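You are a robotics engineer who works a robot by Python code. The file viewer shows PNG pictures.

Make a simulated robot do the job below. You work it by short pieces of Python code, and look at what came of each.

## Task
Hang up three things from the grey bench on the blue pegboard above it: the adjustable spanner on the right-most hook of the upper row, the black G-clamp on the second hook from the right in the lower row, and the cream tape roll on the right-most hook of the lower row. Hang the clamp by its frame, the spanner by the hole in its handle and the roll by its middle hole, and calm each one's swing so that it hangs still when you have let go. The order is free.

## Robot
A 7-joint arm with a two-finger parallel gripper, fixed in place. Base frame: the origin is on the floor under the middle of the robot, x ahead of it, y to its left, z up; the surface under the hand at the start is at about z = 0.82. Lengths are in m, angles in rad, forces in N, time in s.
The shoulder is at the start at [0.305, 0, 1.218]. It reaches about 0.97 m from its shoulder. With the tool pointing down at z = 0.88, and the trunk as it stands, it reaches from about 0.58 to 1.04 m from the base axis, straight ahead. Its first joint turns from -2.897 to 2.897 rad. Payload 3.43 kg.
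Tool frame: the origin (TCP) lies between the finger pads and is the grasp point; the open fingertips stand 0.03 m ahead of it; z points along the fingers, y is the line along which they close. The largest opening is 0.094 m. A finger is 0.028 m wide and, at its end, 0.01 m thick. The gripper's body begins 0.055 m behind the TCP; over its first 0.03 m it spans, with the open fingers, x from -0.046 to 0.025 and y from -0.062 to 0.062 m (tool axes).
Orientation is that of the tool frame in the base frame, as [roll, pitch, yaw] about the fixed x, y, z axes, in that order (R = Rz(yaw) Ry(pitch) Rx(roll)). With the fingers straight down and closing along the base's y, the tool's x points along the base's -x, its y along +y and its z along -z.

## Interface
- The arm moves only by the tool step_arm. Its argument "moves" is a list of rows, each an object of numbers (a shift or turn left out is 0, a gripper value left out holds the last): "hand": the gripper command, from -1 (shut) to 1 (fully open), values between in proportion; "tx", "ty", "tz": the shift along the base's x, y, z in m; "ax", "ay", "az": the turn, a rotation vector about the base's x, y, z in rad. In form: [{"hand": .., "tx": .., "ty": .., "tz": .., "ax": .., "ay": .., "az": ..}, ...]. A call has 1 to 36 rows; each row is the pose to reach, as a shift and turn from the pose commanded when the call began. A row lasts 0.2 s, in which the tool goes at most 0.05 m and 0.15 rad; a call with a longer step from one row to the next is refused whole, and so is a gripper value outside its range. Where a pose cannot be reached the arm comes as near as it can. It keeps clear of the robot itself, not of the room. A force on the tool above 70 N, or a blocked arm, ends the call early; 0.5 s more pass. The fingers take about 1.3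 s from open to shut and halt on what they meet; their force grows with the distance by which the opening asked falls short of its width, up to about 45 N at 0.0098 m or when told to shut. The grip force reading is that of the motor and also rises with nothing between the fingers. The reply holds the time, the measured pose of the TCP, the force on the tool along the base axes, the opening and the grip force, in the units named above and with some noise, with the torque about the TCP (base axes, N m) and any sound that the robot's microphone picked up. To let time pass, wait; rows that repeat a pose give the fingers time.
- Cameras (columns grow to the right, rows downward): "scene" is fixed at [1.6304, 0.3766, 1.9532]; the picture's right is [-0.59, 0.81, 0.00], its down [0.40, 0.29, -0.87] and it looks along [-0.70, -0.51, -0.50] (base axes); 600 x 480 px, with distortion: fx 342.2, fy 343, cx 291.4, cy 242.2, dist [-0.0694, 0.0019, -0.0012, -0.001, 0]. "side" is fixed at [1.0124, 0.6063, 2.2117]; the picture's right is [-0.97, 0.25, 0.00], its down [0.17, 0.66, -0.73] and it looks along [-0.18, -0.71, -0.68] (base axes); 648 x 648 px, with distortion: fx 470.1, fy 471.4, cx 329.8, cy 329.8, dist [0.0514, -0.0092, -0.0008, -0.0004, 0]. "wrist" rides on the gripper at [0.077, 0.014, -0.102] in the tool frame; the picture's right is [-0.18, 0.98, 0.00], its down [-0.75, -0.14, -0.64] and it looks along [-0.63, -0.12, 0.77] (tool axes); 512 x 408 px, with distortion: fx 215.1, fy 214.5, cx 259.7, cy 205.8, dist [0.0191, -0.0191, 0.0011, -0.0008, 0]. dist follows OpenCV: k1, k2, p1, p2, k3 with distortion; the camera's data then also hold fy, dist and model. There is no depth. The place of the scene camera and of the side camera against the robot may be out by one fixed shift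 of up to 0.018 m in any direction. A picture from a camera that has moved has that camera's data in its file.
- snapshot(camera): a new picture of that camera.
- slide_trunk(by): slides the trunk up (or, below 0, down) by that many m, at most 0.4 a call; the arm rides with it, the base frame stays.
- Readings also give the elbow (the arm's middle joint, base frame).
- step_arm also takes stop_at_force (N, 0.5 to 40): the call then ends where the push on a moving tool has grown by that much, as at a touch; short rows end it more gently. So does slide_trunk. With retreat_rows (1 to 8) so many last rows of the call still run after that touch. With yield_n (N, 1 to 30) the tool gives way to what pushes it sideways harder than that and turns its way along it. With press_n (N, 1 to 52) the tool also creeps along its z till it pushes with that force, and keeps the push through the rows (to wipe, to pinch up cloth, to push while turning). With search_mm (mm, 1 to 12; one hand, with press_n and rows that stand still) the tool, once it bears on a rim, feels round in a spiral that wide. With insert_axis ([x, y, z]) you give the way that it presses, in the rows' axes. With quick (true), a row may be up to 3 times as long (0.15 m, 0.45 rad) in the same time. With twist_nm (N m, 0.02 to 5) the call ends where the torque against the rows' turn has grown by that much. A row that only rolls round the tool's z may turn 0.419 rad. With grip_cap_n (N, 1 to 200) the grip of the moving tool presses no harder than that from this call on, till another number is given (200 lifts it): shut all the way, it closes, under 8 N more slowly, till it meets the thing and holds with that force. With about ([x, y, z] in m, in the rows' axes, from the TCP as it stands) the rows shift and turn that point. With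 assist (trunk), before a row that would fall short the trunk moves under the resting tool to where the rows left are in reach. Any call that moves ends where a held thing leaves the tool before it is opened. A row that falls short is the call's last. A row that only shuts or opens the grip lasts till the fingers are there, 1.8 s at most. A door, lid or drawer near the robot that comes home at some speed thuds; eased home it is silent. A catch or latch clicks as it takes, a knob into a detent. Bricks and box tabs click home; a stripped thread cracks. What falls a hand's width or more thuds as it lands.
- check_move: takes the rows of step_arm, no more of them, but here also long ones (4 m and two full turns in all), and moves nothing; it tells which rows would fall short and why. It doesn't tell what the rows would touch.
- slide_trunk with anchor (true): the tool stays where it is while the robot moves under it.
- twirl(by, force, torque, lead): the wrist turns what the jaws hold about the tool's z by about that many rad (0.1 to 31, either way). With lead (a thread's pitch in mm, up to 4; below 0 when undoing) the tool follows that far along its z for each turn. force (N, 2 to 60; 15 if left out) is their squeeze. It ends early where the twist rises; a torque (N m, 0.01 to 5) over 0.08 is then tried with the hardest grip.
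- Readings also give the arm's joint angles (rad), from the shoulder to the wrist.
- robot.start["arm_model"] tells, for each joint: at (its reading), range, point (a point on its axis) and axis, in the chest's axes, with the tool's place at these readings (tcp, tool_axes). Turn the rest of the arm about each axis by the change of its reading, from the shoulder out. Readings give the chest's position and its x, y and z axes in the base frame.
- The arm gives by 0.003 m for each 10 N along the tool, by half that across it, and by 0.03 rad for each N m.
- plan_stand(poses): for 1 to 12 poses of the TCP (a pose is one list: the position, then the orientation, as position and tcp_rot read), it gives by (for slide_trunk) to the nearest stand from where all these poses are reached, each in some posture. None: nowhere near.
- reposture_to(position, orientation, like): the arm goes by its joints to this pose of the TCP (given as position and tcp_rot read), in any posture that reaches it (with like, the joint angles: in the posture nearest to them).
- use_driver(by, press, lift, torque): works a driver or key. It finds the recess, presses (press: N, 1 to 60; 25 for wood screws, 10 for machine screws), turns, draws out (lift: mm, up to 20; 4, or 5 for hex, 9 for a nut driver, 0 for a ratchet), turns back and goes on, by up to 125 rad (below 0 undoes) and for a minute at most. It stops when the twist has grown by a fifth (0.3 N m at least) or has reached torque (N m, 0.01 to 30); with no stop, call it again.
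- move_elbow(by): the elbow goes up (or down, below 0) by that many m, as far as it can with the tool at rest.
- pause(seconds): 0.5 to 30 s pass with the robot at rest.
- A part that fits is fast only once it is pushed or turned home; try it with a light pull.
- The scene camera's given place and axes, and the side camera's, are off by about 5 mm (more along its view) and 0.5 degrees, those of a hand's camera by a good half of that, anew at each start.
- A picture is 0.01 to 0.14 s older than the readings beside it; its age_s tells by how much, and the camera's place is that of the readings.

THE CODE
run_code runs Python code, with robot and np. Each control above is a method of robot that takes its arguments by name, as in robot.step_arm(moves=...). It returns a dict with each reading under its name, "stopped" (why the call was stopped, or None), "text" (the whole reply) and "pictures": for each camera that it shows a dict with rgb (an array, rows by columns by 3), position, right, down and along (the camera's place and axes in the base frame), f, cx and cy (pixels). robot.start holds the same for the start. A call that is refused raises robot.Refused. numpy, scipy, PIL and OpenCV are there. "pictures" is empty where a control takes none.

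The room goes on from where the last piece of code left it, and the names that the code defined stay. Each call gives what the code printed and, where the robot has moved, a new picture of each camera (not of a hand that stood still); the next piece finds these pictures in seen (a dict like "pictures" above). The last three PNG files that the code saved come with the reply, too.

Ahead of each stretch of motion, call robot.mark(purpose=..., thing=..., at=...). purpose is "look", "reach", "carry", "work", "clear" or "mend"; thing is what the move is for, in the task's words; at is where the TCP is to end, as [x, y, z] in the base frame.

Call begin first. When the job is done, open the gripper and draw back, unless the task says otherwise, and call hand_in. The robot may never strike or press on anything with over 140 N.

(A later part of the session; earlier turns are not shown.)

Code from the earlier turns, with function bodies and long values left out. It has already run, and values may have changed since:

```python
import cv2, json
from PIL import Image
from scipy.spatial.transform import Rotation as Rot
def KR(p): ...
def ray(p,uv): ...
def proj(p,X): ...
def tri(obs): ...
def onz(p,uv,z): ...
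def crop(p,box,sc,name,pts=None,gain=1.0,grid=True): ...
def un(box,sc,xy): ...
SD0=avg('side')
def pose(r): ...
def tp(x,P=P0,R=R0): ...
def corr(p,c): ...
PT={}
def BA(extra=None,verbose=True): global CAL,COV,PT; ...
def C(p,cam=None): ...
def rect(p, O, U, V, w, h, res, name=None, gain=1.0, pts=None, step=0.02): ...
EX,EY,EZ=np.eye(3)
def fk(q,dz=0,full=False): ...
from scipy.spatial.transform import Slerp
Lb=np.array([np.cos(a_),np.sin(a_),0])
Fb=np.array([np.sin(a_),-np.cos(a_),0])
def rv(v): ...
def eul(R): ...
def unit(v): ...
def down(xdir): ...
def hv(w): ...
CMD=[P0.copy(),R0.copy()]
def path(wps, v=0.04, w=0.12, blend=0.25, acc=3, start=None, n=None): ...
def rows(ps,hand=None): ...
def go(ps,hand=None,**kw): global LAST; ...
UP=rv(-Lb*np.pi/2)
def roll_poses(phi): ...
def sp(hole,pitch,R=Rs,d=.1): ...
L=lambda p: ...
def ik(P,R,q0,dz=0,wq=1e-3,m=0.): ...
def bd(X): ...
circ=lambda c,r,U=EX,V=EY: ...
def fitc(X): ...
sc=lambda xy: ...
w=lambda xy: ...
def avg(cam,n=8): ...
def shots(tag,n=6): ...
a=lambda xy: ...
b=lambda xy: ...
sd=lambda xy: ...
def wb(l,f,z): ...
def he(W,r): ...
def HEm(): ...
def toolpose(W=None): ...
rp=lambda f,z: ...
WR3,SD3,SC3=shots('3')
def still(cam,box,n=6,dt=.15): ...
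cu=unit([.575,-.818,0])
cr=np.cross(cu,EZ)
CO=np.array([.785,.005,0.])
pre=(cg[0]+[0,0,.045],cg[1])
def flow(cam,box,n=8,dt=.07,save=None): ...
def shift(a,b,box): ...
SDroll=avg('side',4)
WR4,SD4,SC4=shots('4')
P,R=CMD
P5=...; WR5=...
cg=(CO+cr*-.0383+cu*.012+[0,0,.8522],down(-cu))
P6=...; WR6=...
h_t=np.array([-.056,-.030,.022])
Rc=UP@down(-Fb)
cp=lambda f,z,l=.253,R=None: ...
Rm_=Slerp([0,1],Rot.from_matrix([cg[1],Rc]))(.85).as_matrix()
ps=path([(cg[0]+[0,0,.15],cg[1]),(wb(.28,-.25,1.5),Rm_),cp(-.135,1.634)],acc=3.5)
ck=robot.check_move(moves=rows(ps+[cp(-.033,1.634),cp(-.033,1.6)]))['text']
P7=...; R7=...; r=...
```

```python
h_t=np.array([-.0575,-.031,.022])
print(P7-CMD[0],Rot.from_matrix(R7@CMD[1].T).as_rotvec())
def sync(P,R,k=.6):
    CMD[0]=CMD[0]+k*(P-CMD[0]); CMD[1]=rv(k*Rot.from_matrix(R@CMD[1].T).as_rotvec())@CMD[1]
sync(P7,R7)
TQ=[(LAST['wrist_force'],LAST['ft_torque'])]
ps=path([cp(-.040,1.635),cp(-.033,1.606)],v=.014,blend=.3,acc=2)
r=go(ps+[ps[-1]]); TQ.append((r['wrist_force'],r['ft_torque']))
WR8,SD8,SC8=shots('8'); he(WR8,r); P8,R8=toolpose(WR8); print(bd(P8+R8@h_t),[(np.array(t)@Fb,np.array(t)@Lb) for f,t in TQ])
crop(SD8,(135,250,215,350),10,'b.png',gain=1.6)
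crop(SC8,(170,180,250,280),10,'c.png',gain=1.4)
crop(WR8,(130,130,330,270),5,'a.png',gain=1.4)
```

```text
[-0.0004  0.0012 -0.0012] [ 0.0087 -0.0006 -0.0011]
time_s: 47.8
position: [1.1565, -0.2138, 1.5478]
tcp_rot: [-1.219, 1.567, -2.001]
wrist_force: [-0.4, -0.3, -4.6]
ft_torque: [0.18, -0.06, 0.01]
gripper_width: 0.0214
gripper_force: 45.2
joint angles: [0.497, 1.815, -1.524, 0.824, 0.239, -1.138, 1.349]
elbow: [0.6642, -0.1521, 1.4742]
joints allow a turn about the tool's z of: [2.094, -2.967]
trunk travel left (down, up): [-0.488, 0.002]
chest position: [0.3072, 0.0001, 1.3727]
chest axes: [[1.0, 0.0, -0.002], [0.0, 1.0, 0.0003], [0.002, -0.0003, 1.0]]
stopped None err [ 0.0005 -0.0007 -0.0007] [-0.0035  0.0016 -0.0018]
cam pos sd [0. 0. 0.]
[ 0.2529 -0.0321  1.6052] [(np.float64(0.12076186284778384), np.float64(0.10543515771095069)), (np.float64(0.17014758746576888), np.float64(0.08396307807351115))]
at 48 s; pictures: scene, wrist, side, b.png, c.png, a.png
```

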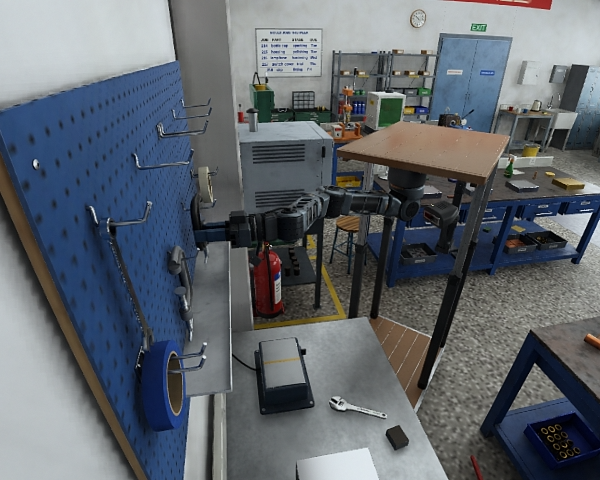

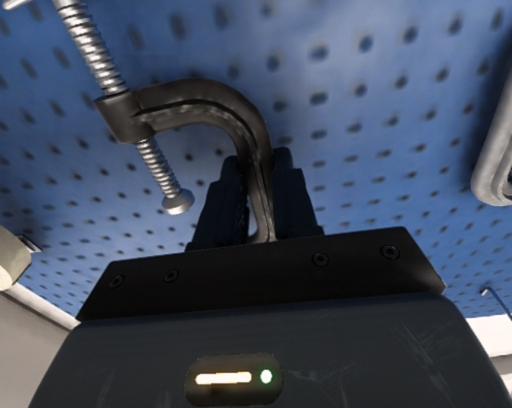

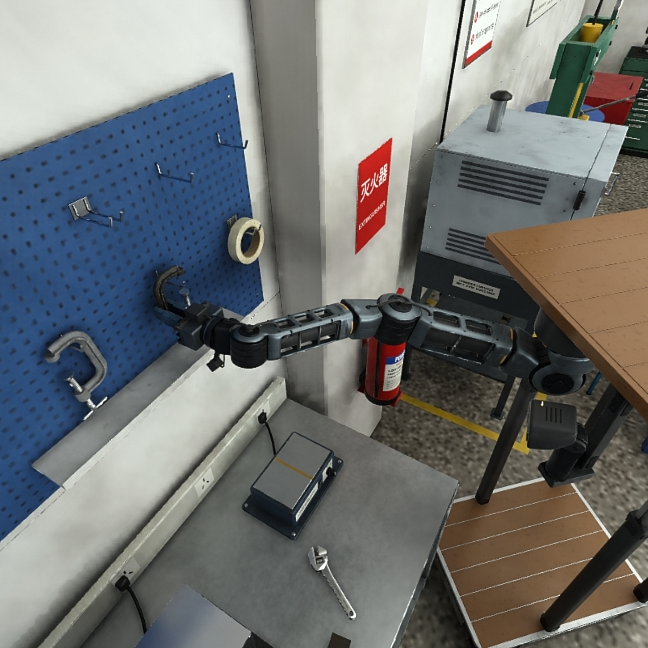

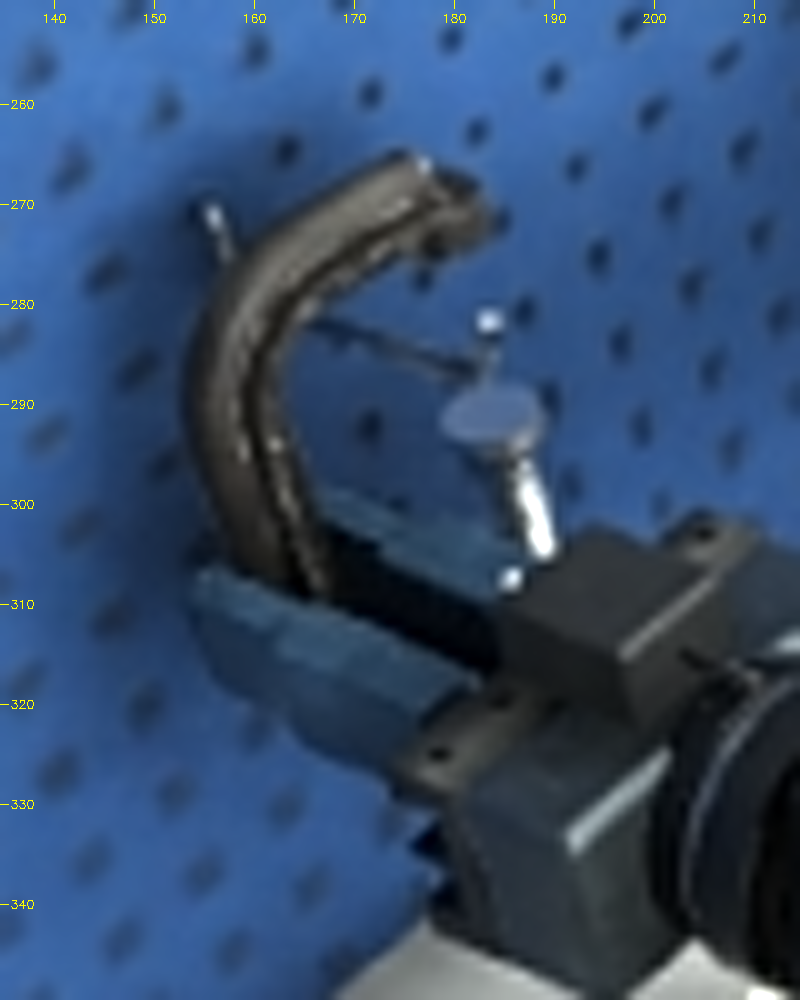

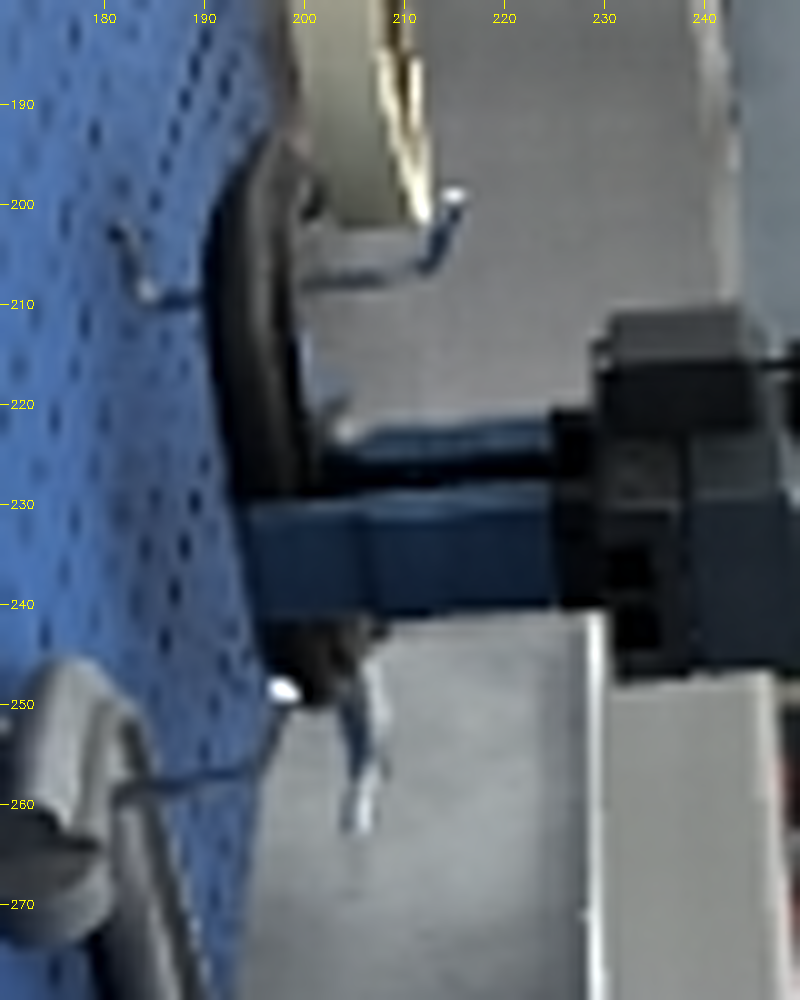

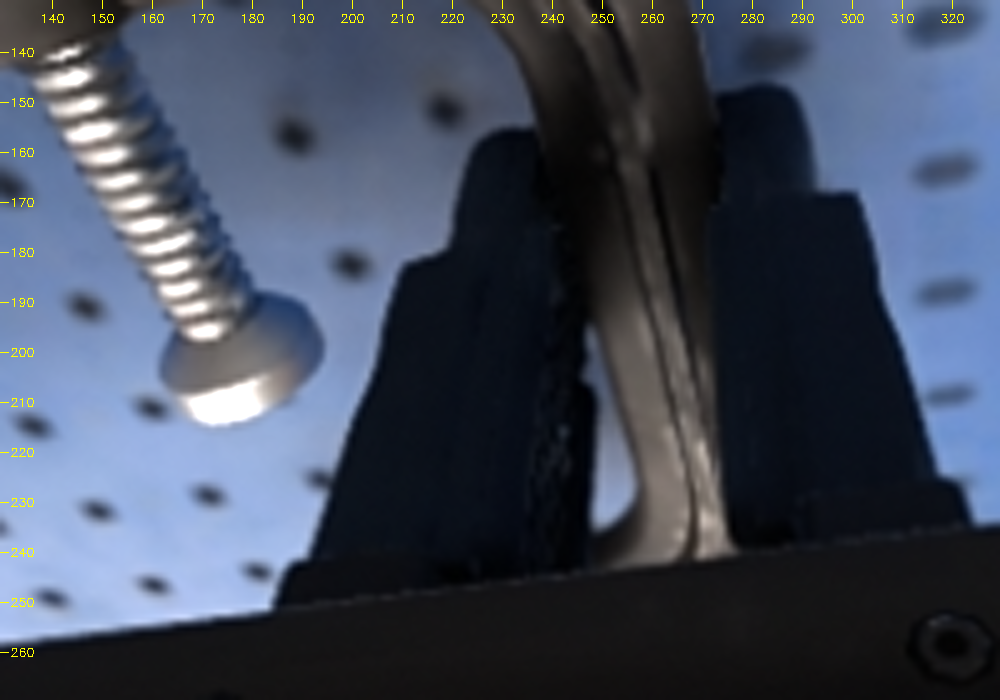

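```python
h_t=np.array([-.0575,-.032,.022])
sync(P8,R8)
zs=np.arange(1.6045,1.5945,-.001)
ps=[cp(-.033,z,R=rv(Lb*min(.045,.015*(i+1)))@Rc) for i,z in enumerate(zs)]
r=go(ps,stop_at_force=5)
W=avg('wrist',3); he(W,r); P9,R9=toolpose(W); print(bd(P9+R9@h_t))
```

```text
time_s: 50.2
position: [1.1561, -0.2104, 1.5425]
tcp_rot: [3.138, 1.528, 2.358]
wrist_force: [0.5, 0.4, -2.2]
ft_torque: [0.09, -0.02, -0.02]
gripper_width: 0.0214
gripper_force: 44.8
joint angles: [0.49, 1.812, -1.499, 0.82, 0.274, -1.155, 1.318]
elbow: [0.6699, -0.1508, 1.4715]
joints allow a turn about the tool's z of: [2.094, -3.142]
trunk travel left (down, up): [-0.489, 0.001]
chest position: [0.3071, 0.0002, 1.3727]
chest axes: [[1.0, 0.0, -0.0019], [0.0, 1.0, 0.0002], [0.0019, -0.0002, 1.0]]
stopped in row 10: the force on the tool changed by as much as was asked; the commanded pose now lies on the row's line, as far along as the tool got
stopped stopped in row 10: the force on the tool changed by as much as was asked; the commanded pose now lies on the row's line, as far along as the tool got err [0.0012 0.0002 0.0045] [-0.0014 -0.0017  0.0002]
cam pos sd [0. 0. 0.]
[ 0.2539 -0.0331  1.6   ]
at 50 s; pictures: scene, wrist, side
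```

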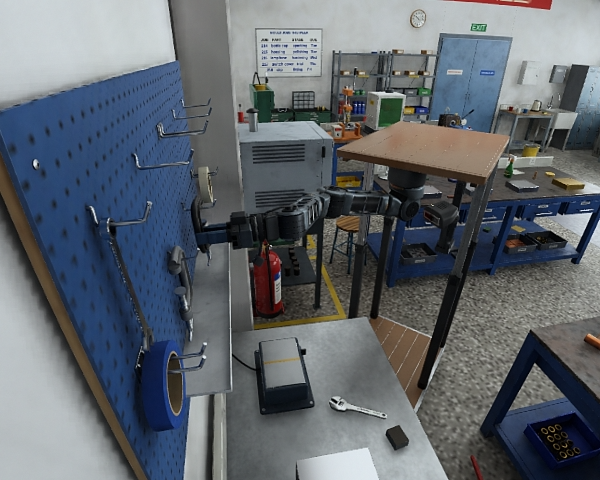

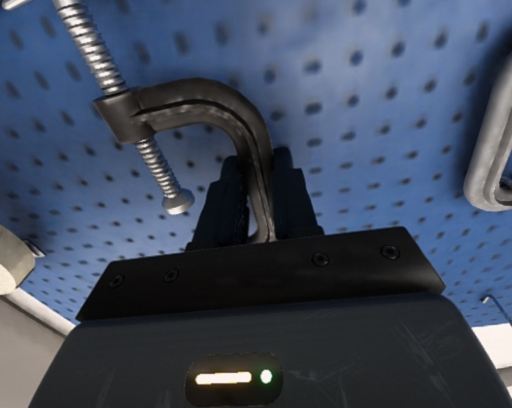

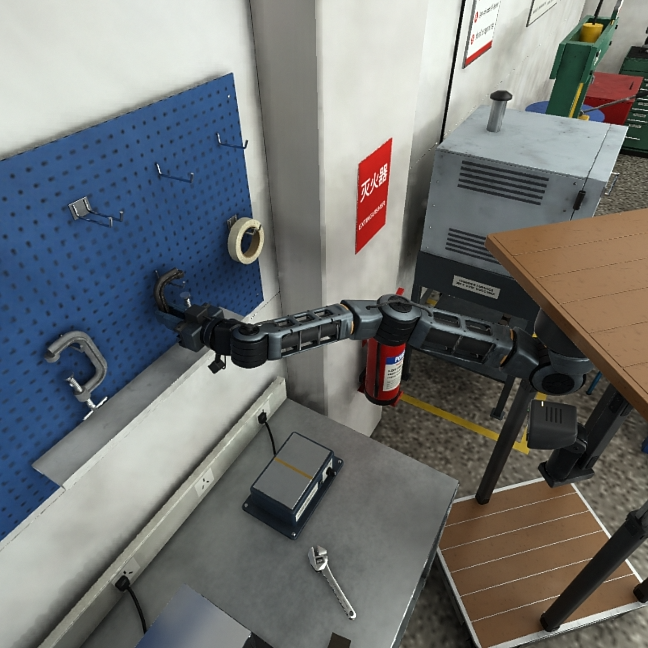

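```python
CMD[0],CMD[1]=P9,R9
robot.mark(purpose='clear',thing='black G-clamp',at=[float(x) for x in P9-Fb*.09])
W0=avg('wrist',2)
r=go([tuple(CMD)]*4,hand=hv(.0255))
W1=avg('wrist',2)
rect(C(W1),tp([0,0,.017],P9,R9),-R9[:,1],-R9[:,0],.2,.24,.00025,'a.png',gain=1.5)
crop(avg('side',4),(135,250,215,350),10,'b.png',gain=1.6)
```

```text
cam pos sd [0. 0. 0.]
time_s: 51.6
position: [1.1552, -0.211, 1.543]
tcp_rot: [-3.137, 1.528, 2.363]
wrist_force: [-0.5, -0.2, 0.5]
mean force: [0.11, -0.01, -0.96]
ft_torque: [0.02, 0.0, 0.0]
gripper_width: 0.025
gripper_force: 0.0
joint angles: [0.492, 1.812, -1.499, 0.822, 0.276, -1.155, 1.316]
elbow: [0.6631, -0.1518, 1.4721]
joints allow a turn about the tool's z of: [2.094, -3.142]
trunk travel left (down, up): [-0.489, 0.001]
chest position: [0.307, 0.0003, 1.3728]
chest axes: [[1.0, 0.0, -0.0018], [0.0, 1.0, 0.0002], [0.0018, -0.0002, 1.0]]
stopped None err [-0.0004 -0.0009 -0.0004] [ 0.0007  0.0012 -0.002 ]
cam pos sd [0. 0. 0.]
at 52 s; pictures: scene, wrist, side, a.png, b.png
```

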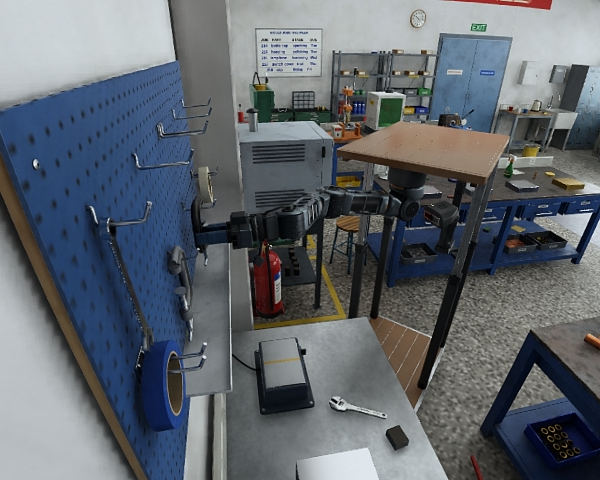

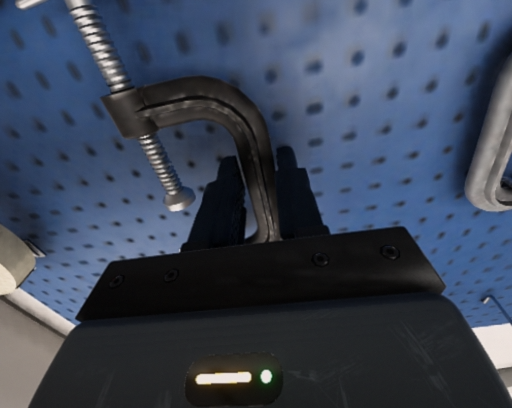

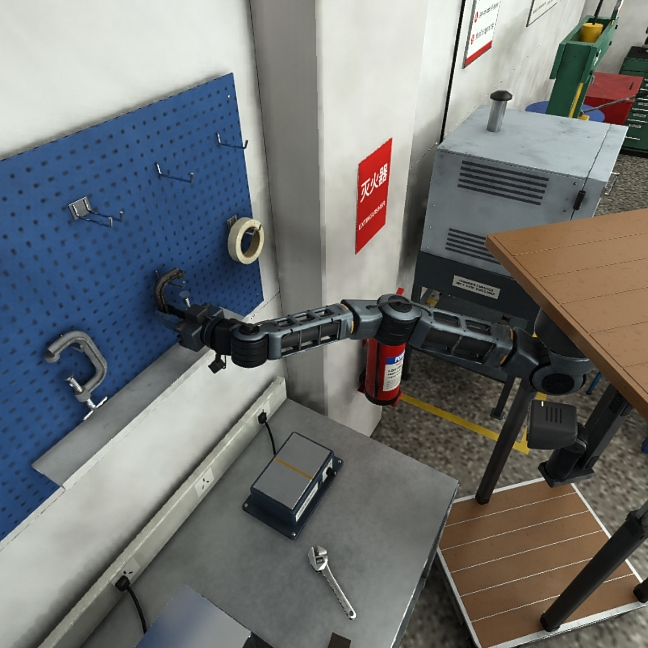

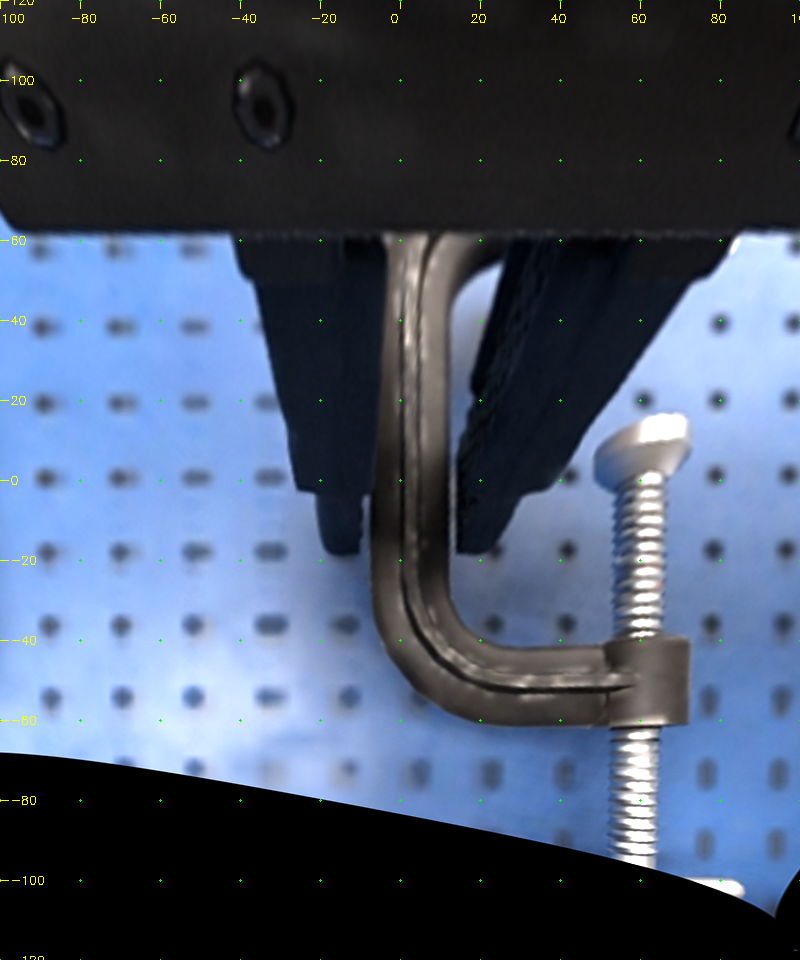

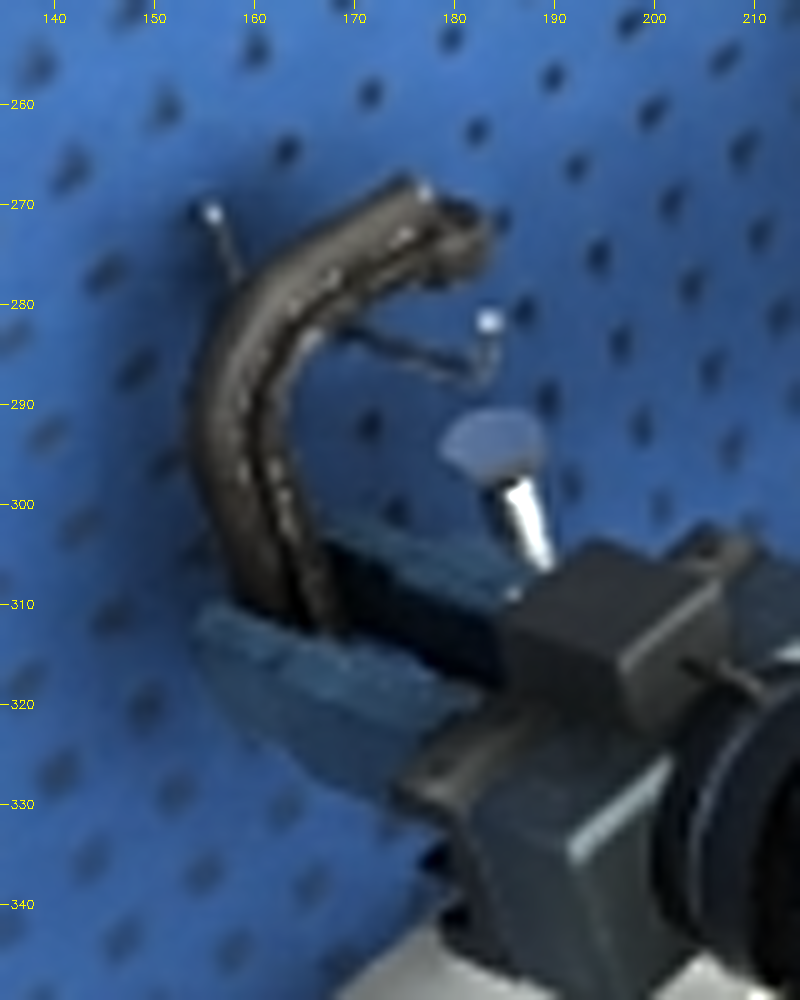

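```python
seq=[W1]
for s_ in(.5,):
    r=robot.pause(seconds=s_); print(r['time_s'],r.get('mean force')); seq.append(avg('wrist',2))
for a in seq[1:]: print(shift(seq[0],a,(70,10,150,130)),shift(seq[0],a,(160,180,200,215)))
Image.fromarray(cv2.resize(np.hstack([a['rgb'][:250,:330] for a in [W0]+seq]).astype(np.uint8),None,fx=1.5,fy=1.5)).save('a.png')
```

```text
52.1 [-0.03, -0.27, 0.43]
cam pos sd [0. 0. 0.]
(array([0.02, 0.1 ], dtype=float32), 0.9986) (array([0.04, 0.  ], dtype=float32), 0.989)
at 52 s; pictures: scene, wrist, side, a.png
```

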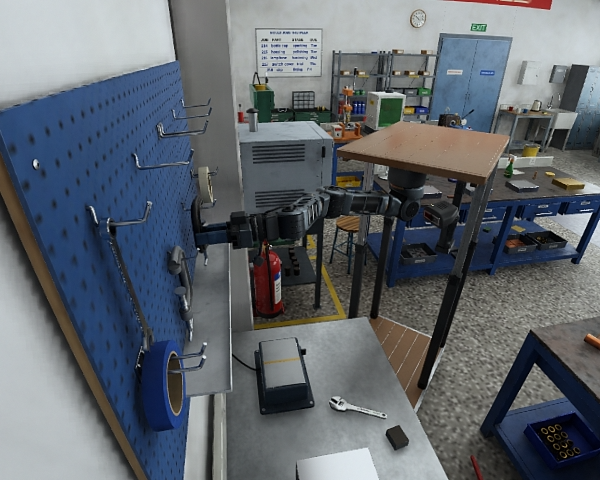

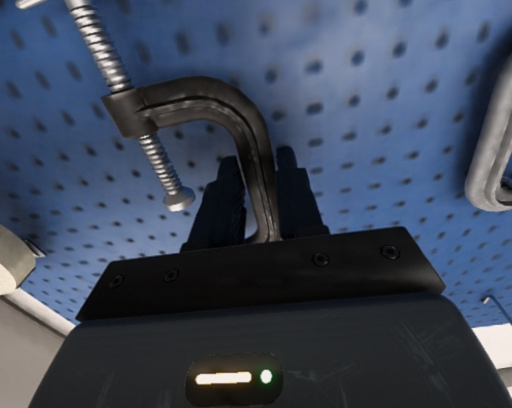

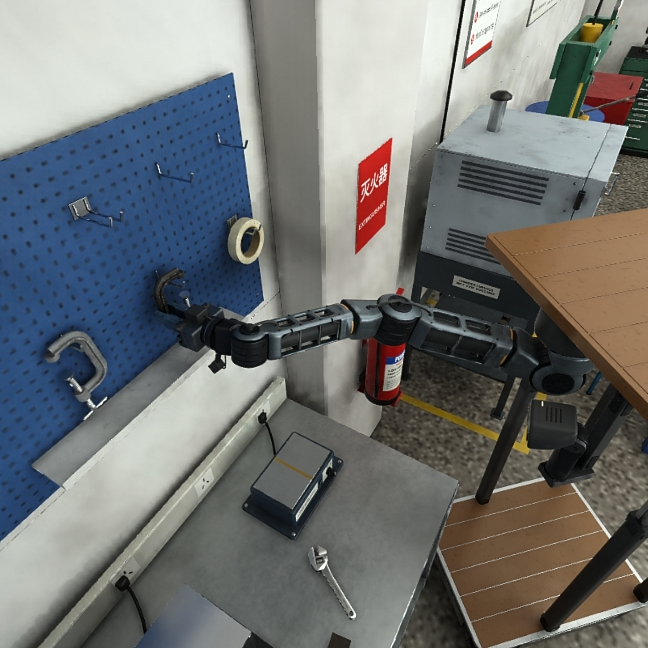

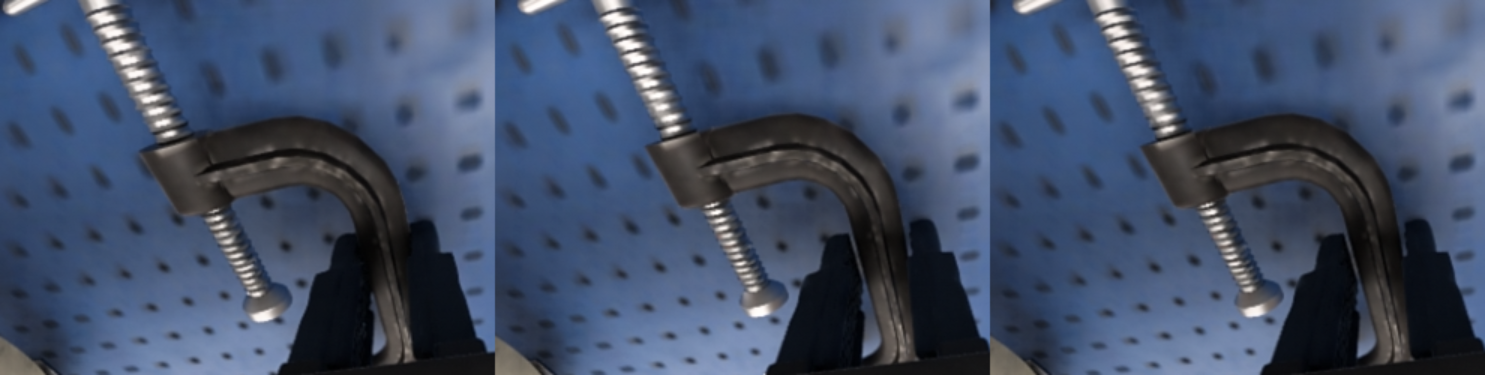

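```python
P,R=CMD
ps=path([(P-Fb*.10,R)],v=.025,acc=3)
r=go([(P,R)]*2+ps,hand=[hv(.029),hv(.036)]+[hv(.044)]*len(ps))
WR10,SD10,SC10=shots('10'); he(WR10,r); P10,R10=toolpose(WR10)
crop(SD10,(135,250,235,360),9,'b.png',gain=1.6)
crop(WR10,(0,0,512,300),2,'a.png')
su=unit([-.305,.952,0]); sr=np.cross(su,EZ)
SO=np.array([.895,.15,.833])
rect(C(SD0),SO,sr,su,.12,.24,.00025,'c.png')
```

```text
time_s: 54.5
position: [1.0834, -0.1398, 1.5424]
tcp_rot: [-3.102, 1.526, 2.402]
wrist_force: [0.1, -1.4, 0.3]
ft_torque: [0.01, 0.0, -0.01]
gripper_width: 0.0442
gripper_force: 0.0
joint angles: [0.618, 1.838, -1.466, 1.283, 0.29, -1.489, 1.393]
elbow: [0.6429, -0.1931, 1.4847]
joints allow a turn about the tool's z of: [2.618, -1.222]
trunk travel left (down, up): [-0.489, 0.001]
chest position: [0.3069, 0.0003, 1.3724]
chest axes: [[1.0, -0.0001, -0.0017], [0.0001, 1.0, 0.0002], [0.0017, -0.0002, 1.0]]
stopped None err [-0.0011 -0.0001 -0.001 ] [0.0009 0.0037 0.002 ]
cam pos sd [0. 0. 0.]
at 54 s; pictures: scene, wrist, side, b.png, a.png, c.png
```

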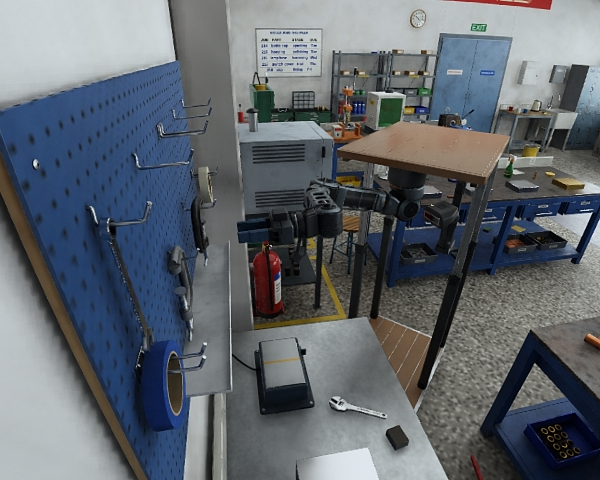

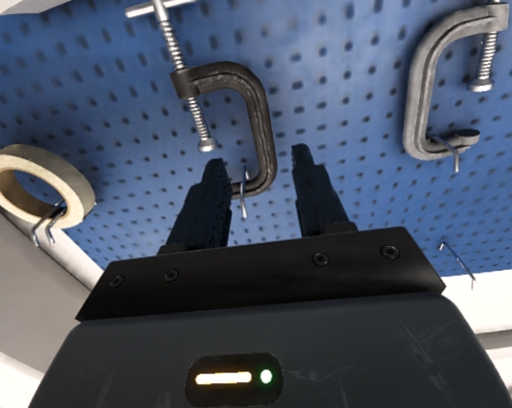

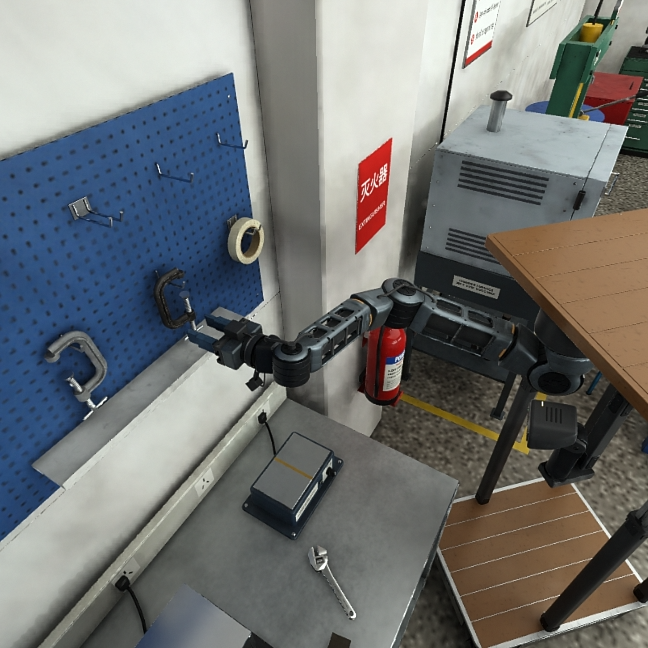

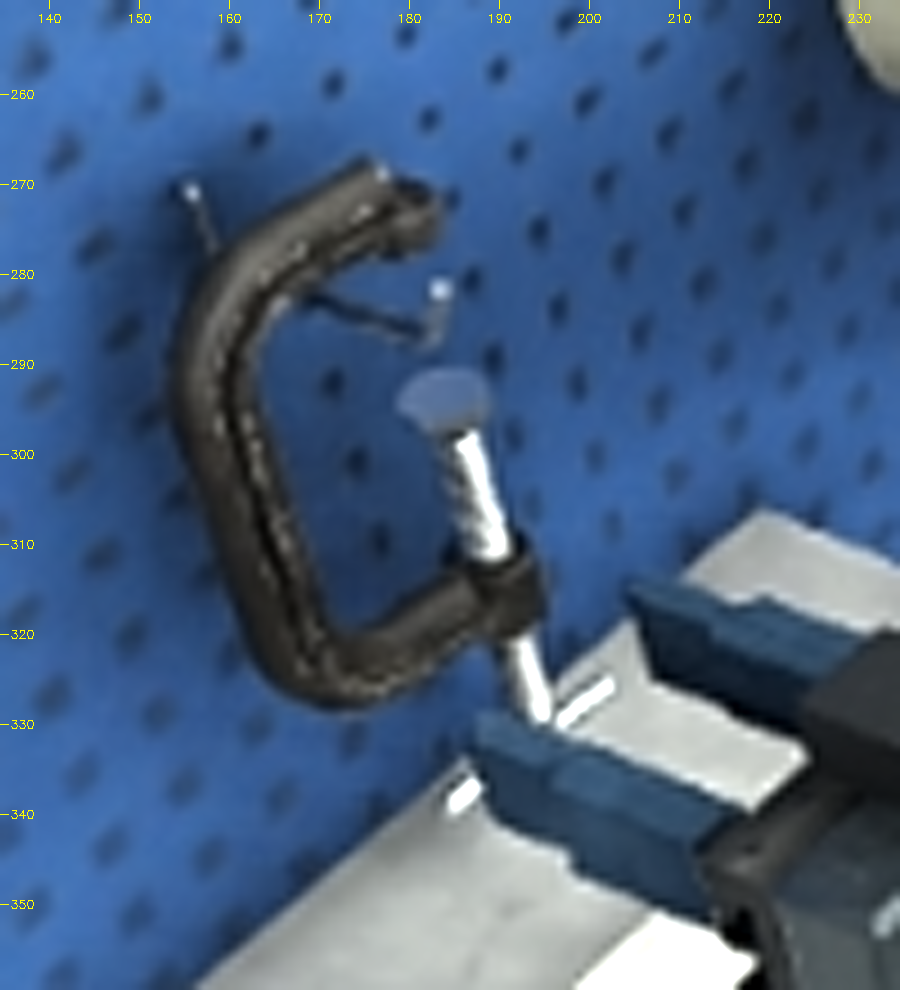

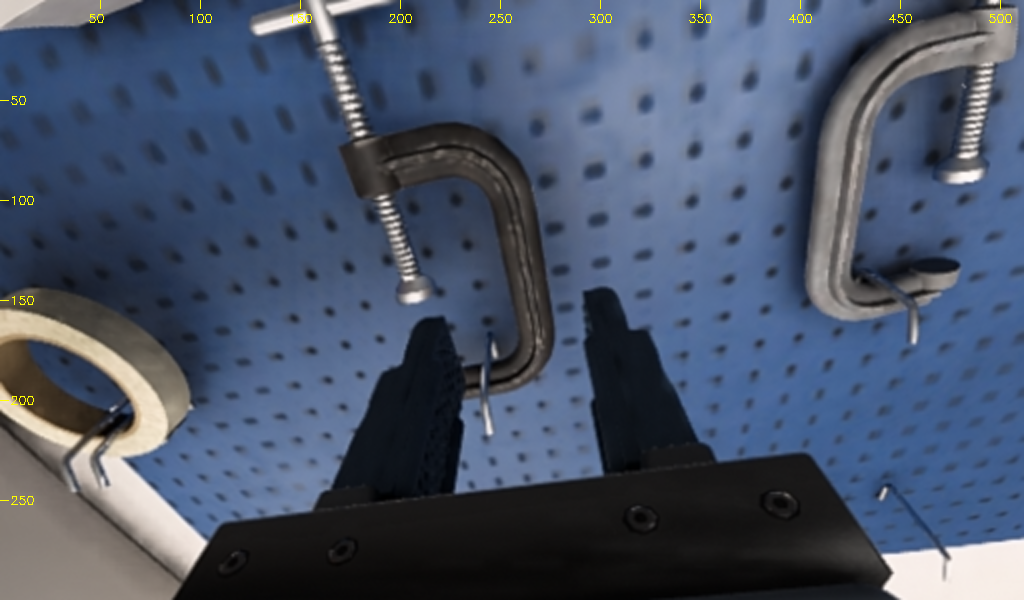

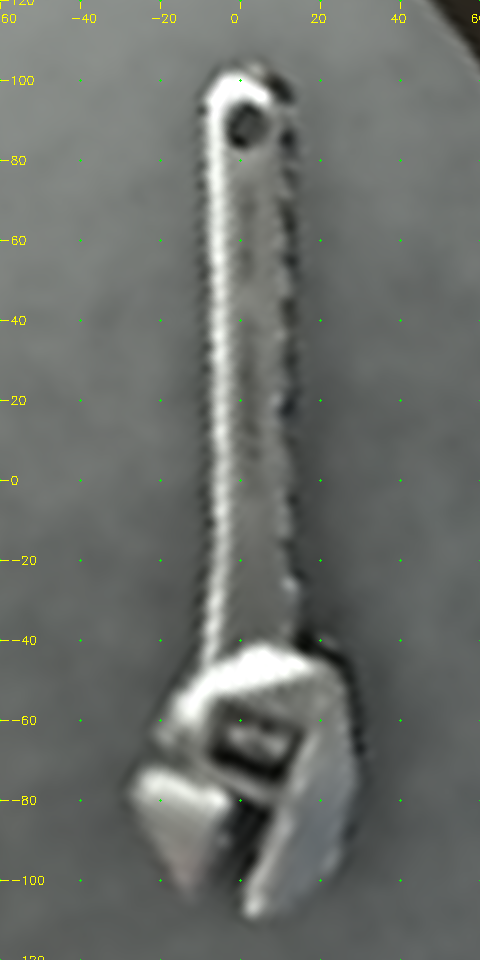

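```python
hk=np.array([PT[k] for k in PT if k[:2] in('U1','L1','L2')])
crop(WR4,(15,185,125,270),10,'a.png',pts=proj(C(WR4),hk))
crop(WR4,(145,110,225,200),11,'b.png',pts=proj(C(WR4),hk))
crop(WR3,(85,150,210,275),8,'c.png',pts=proj(C(WR3),hk))
```

```text
at 54 s; pictures: a.png, b.png, c.png
```

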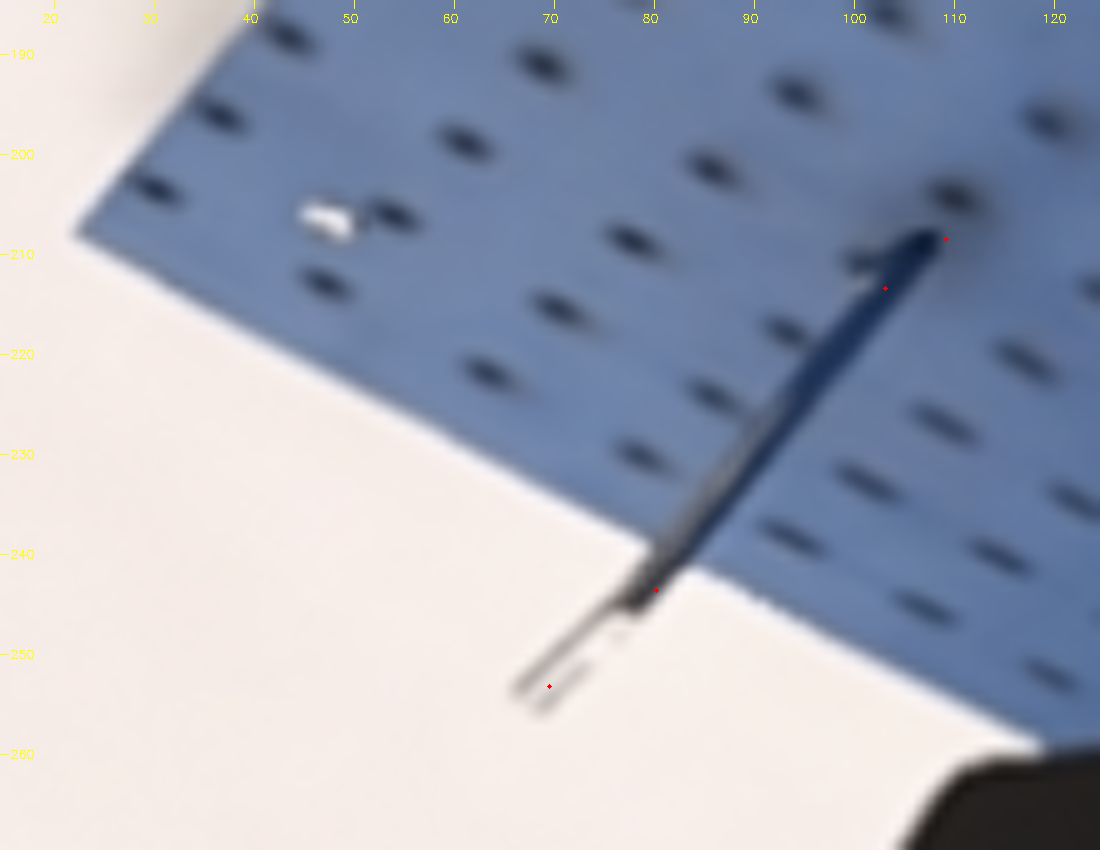

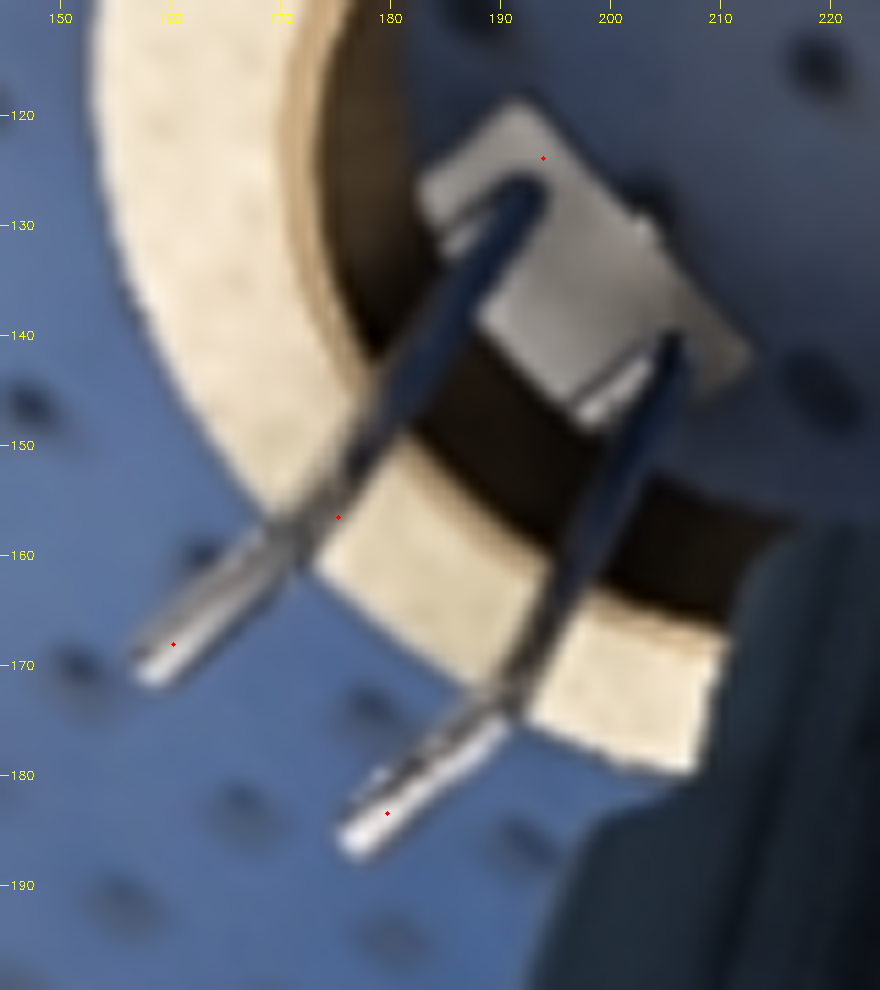

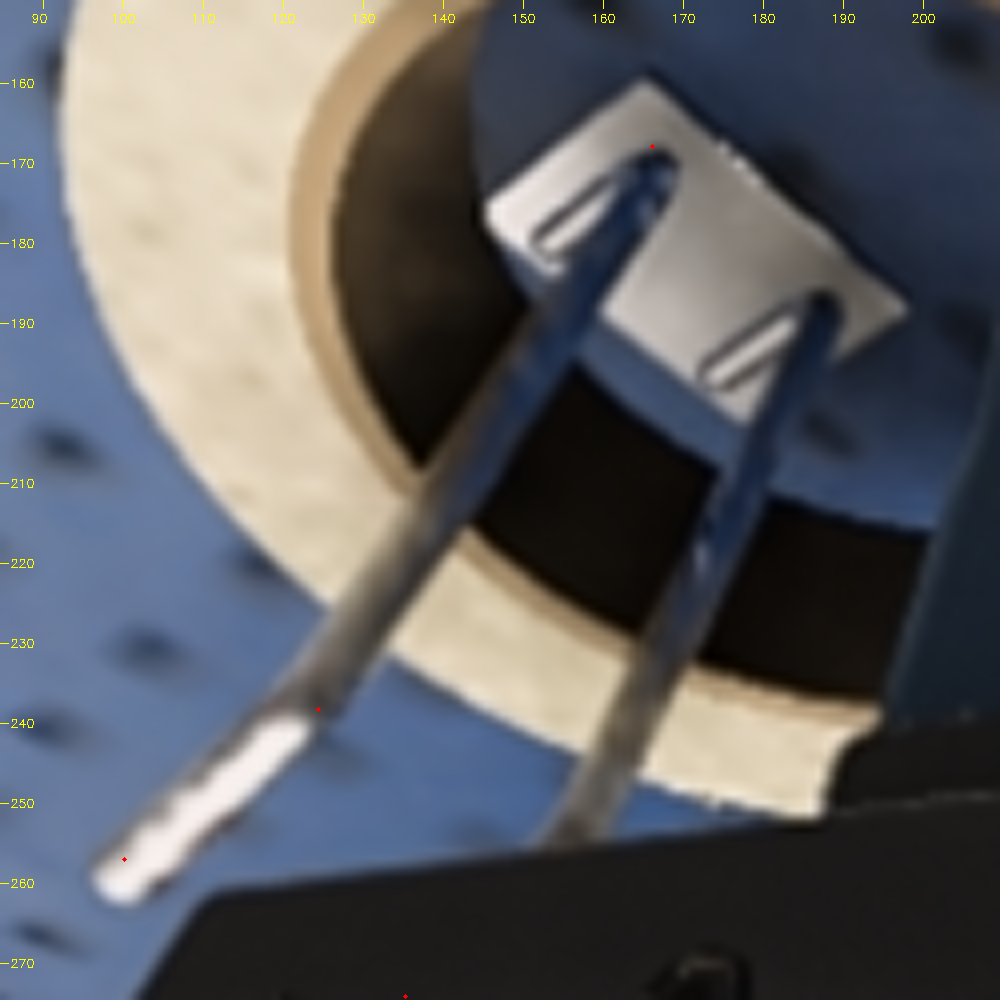

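```python
crop(WR10,(15,185,105,260),11,'a.png',pts=proj(C(WR10),hk),gain=1.3)
crop(WR10,(220,155,275,230),11,'b.png',pts=proj(C(WR10),hk),gain=1.3)
rect(C(WR5),SO,sr,su,.12,.24,.00025,'t1.png');rect(C(WR6),SO,sr,su,.12,.24,.00025,'t2.png')
Image.fromarray(np.hstack([np.array(Image.open(f)) for f in('t1.png','t2.png')])).save('c.png')
import os; os.remove('t1.png'); os.remove('t2.png')
```

```text
at 54 s; pictures: a.png, b.png, c.png
```

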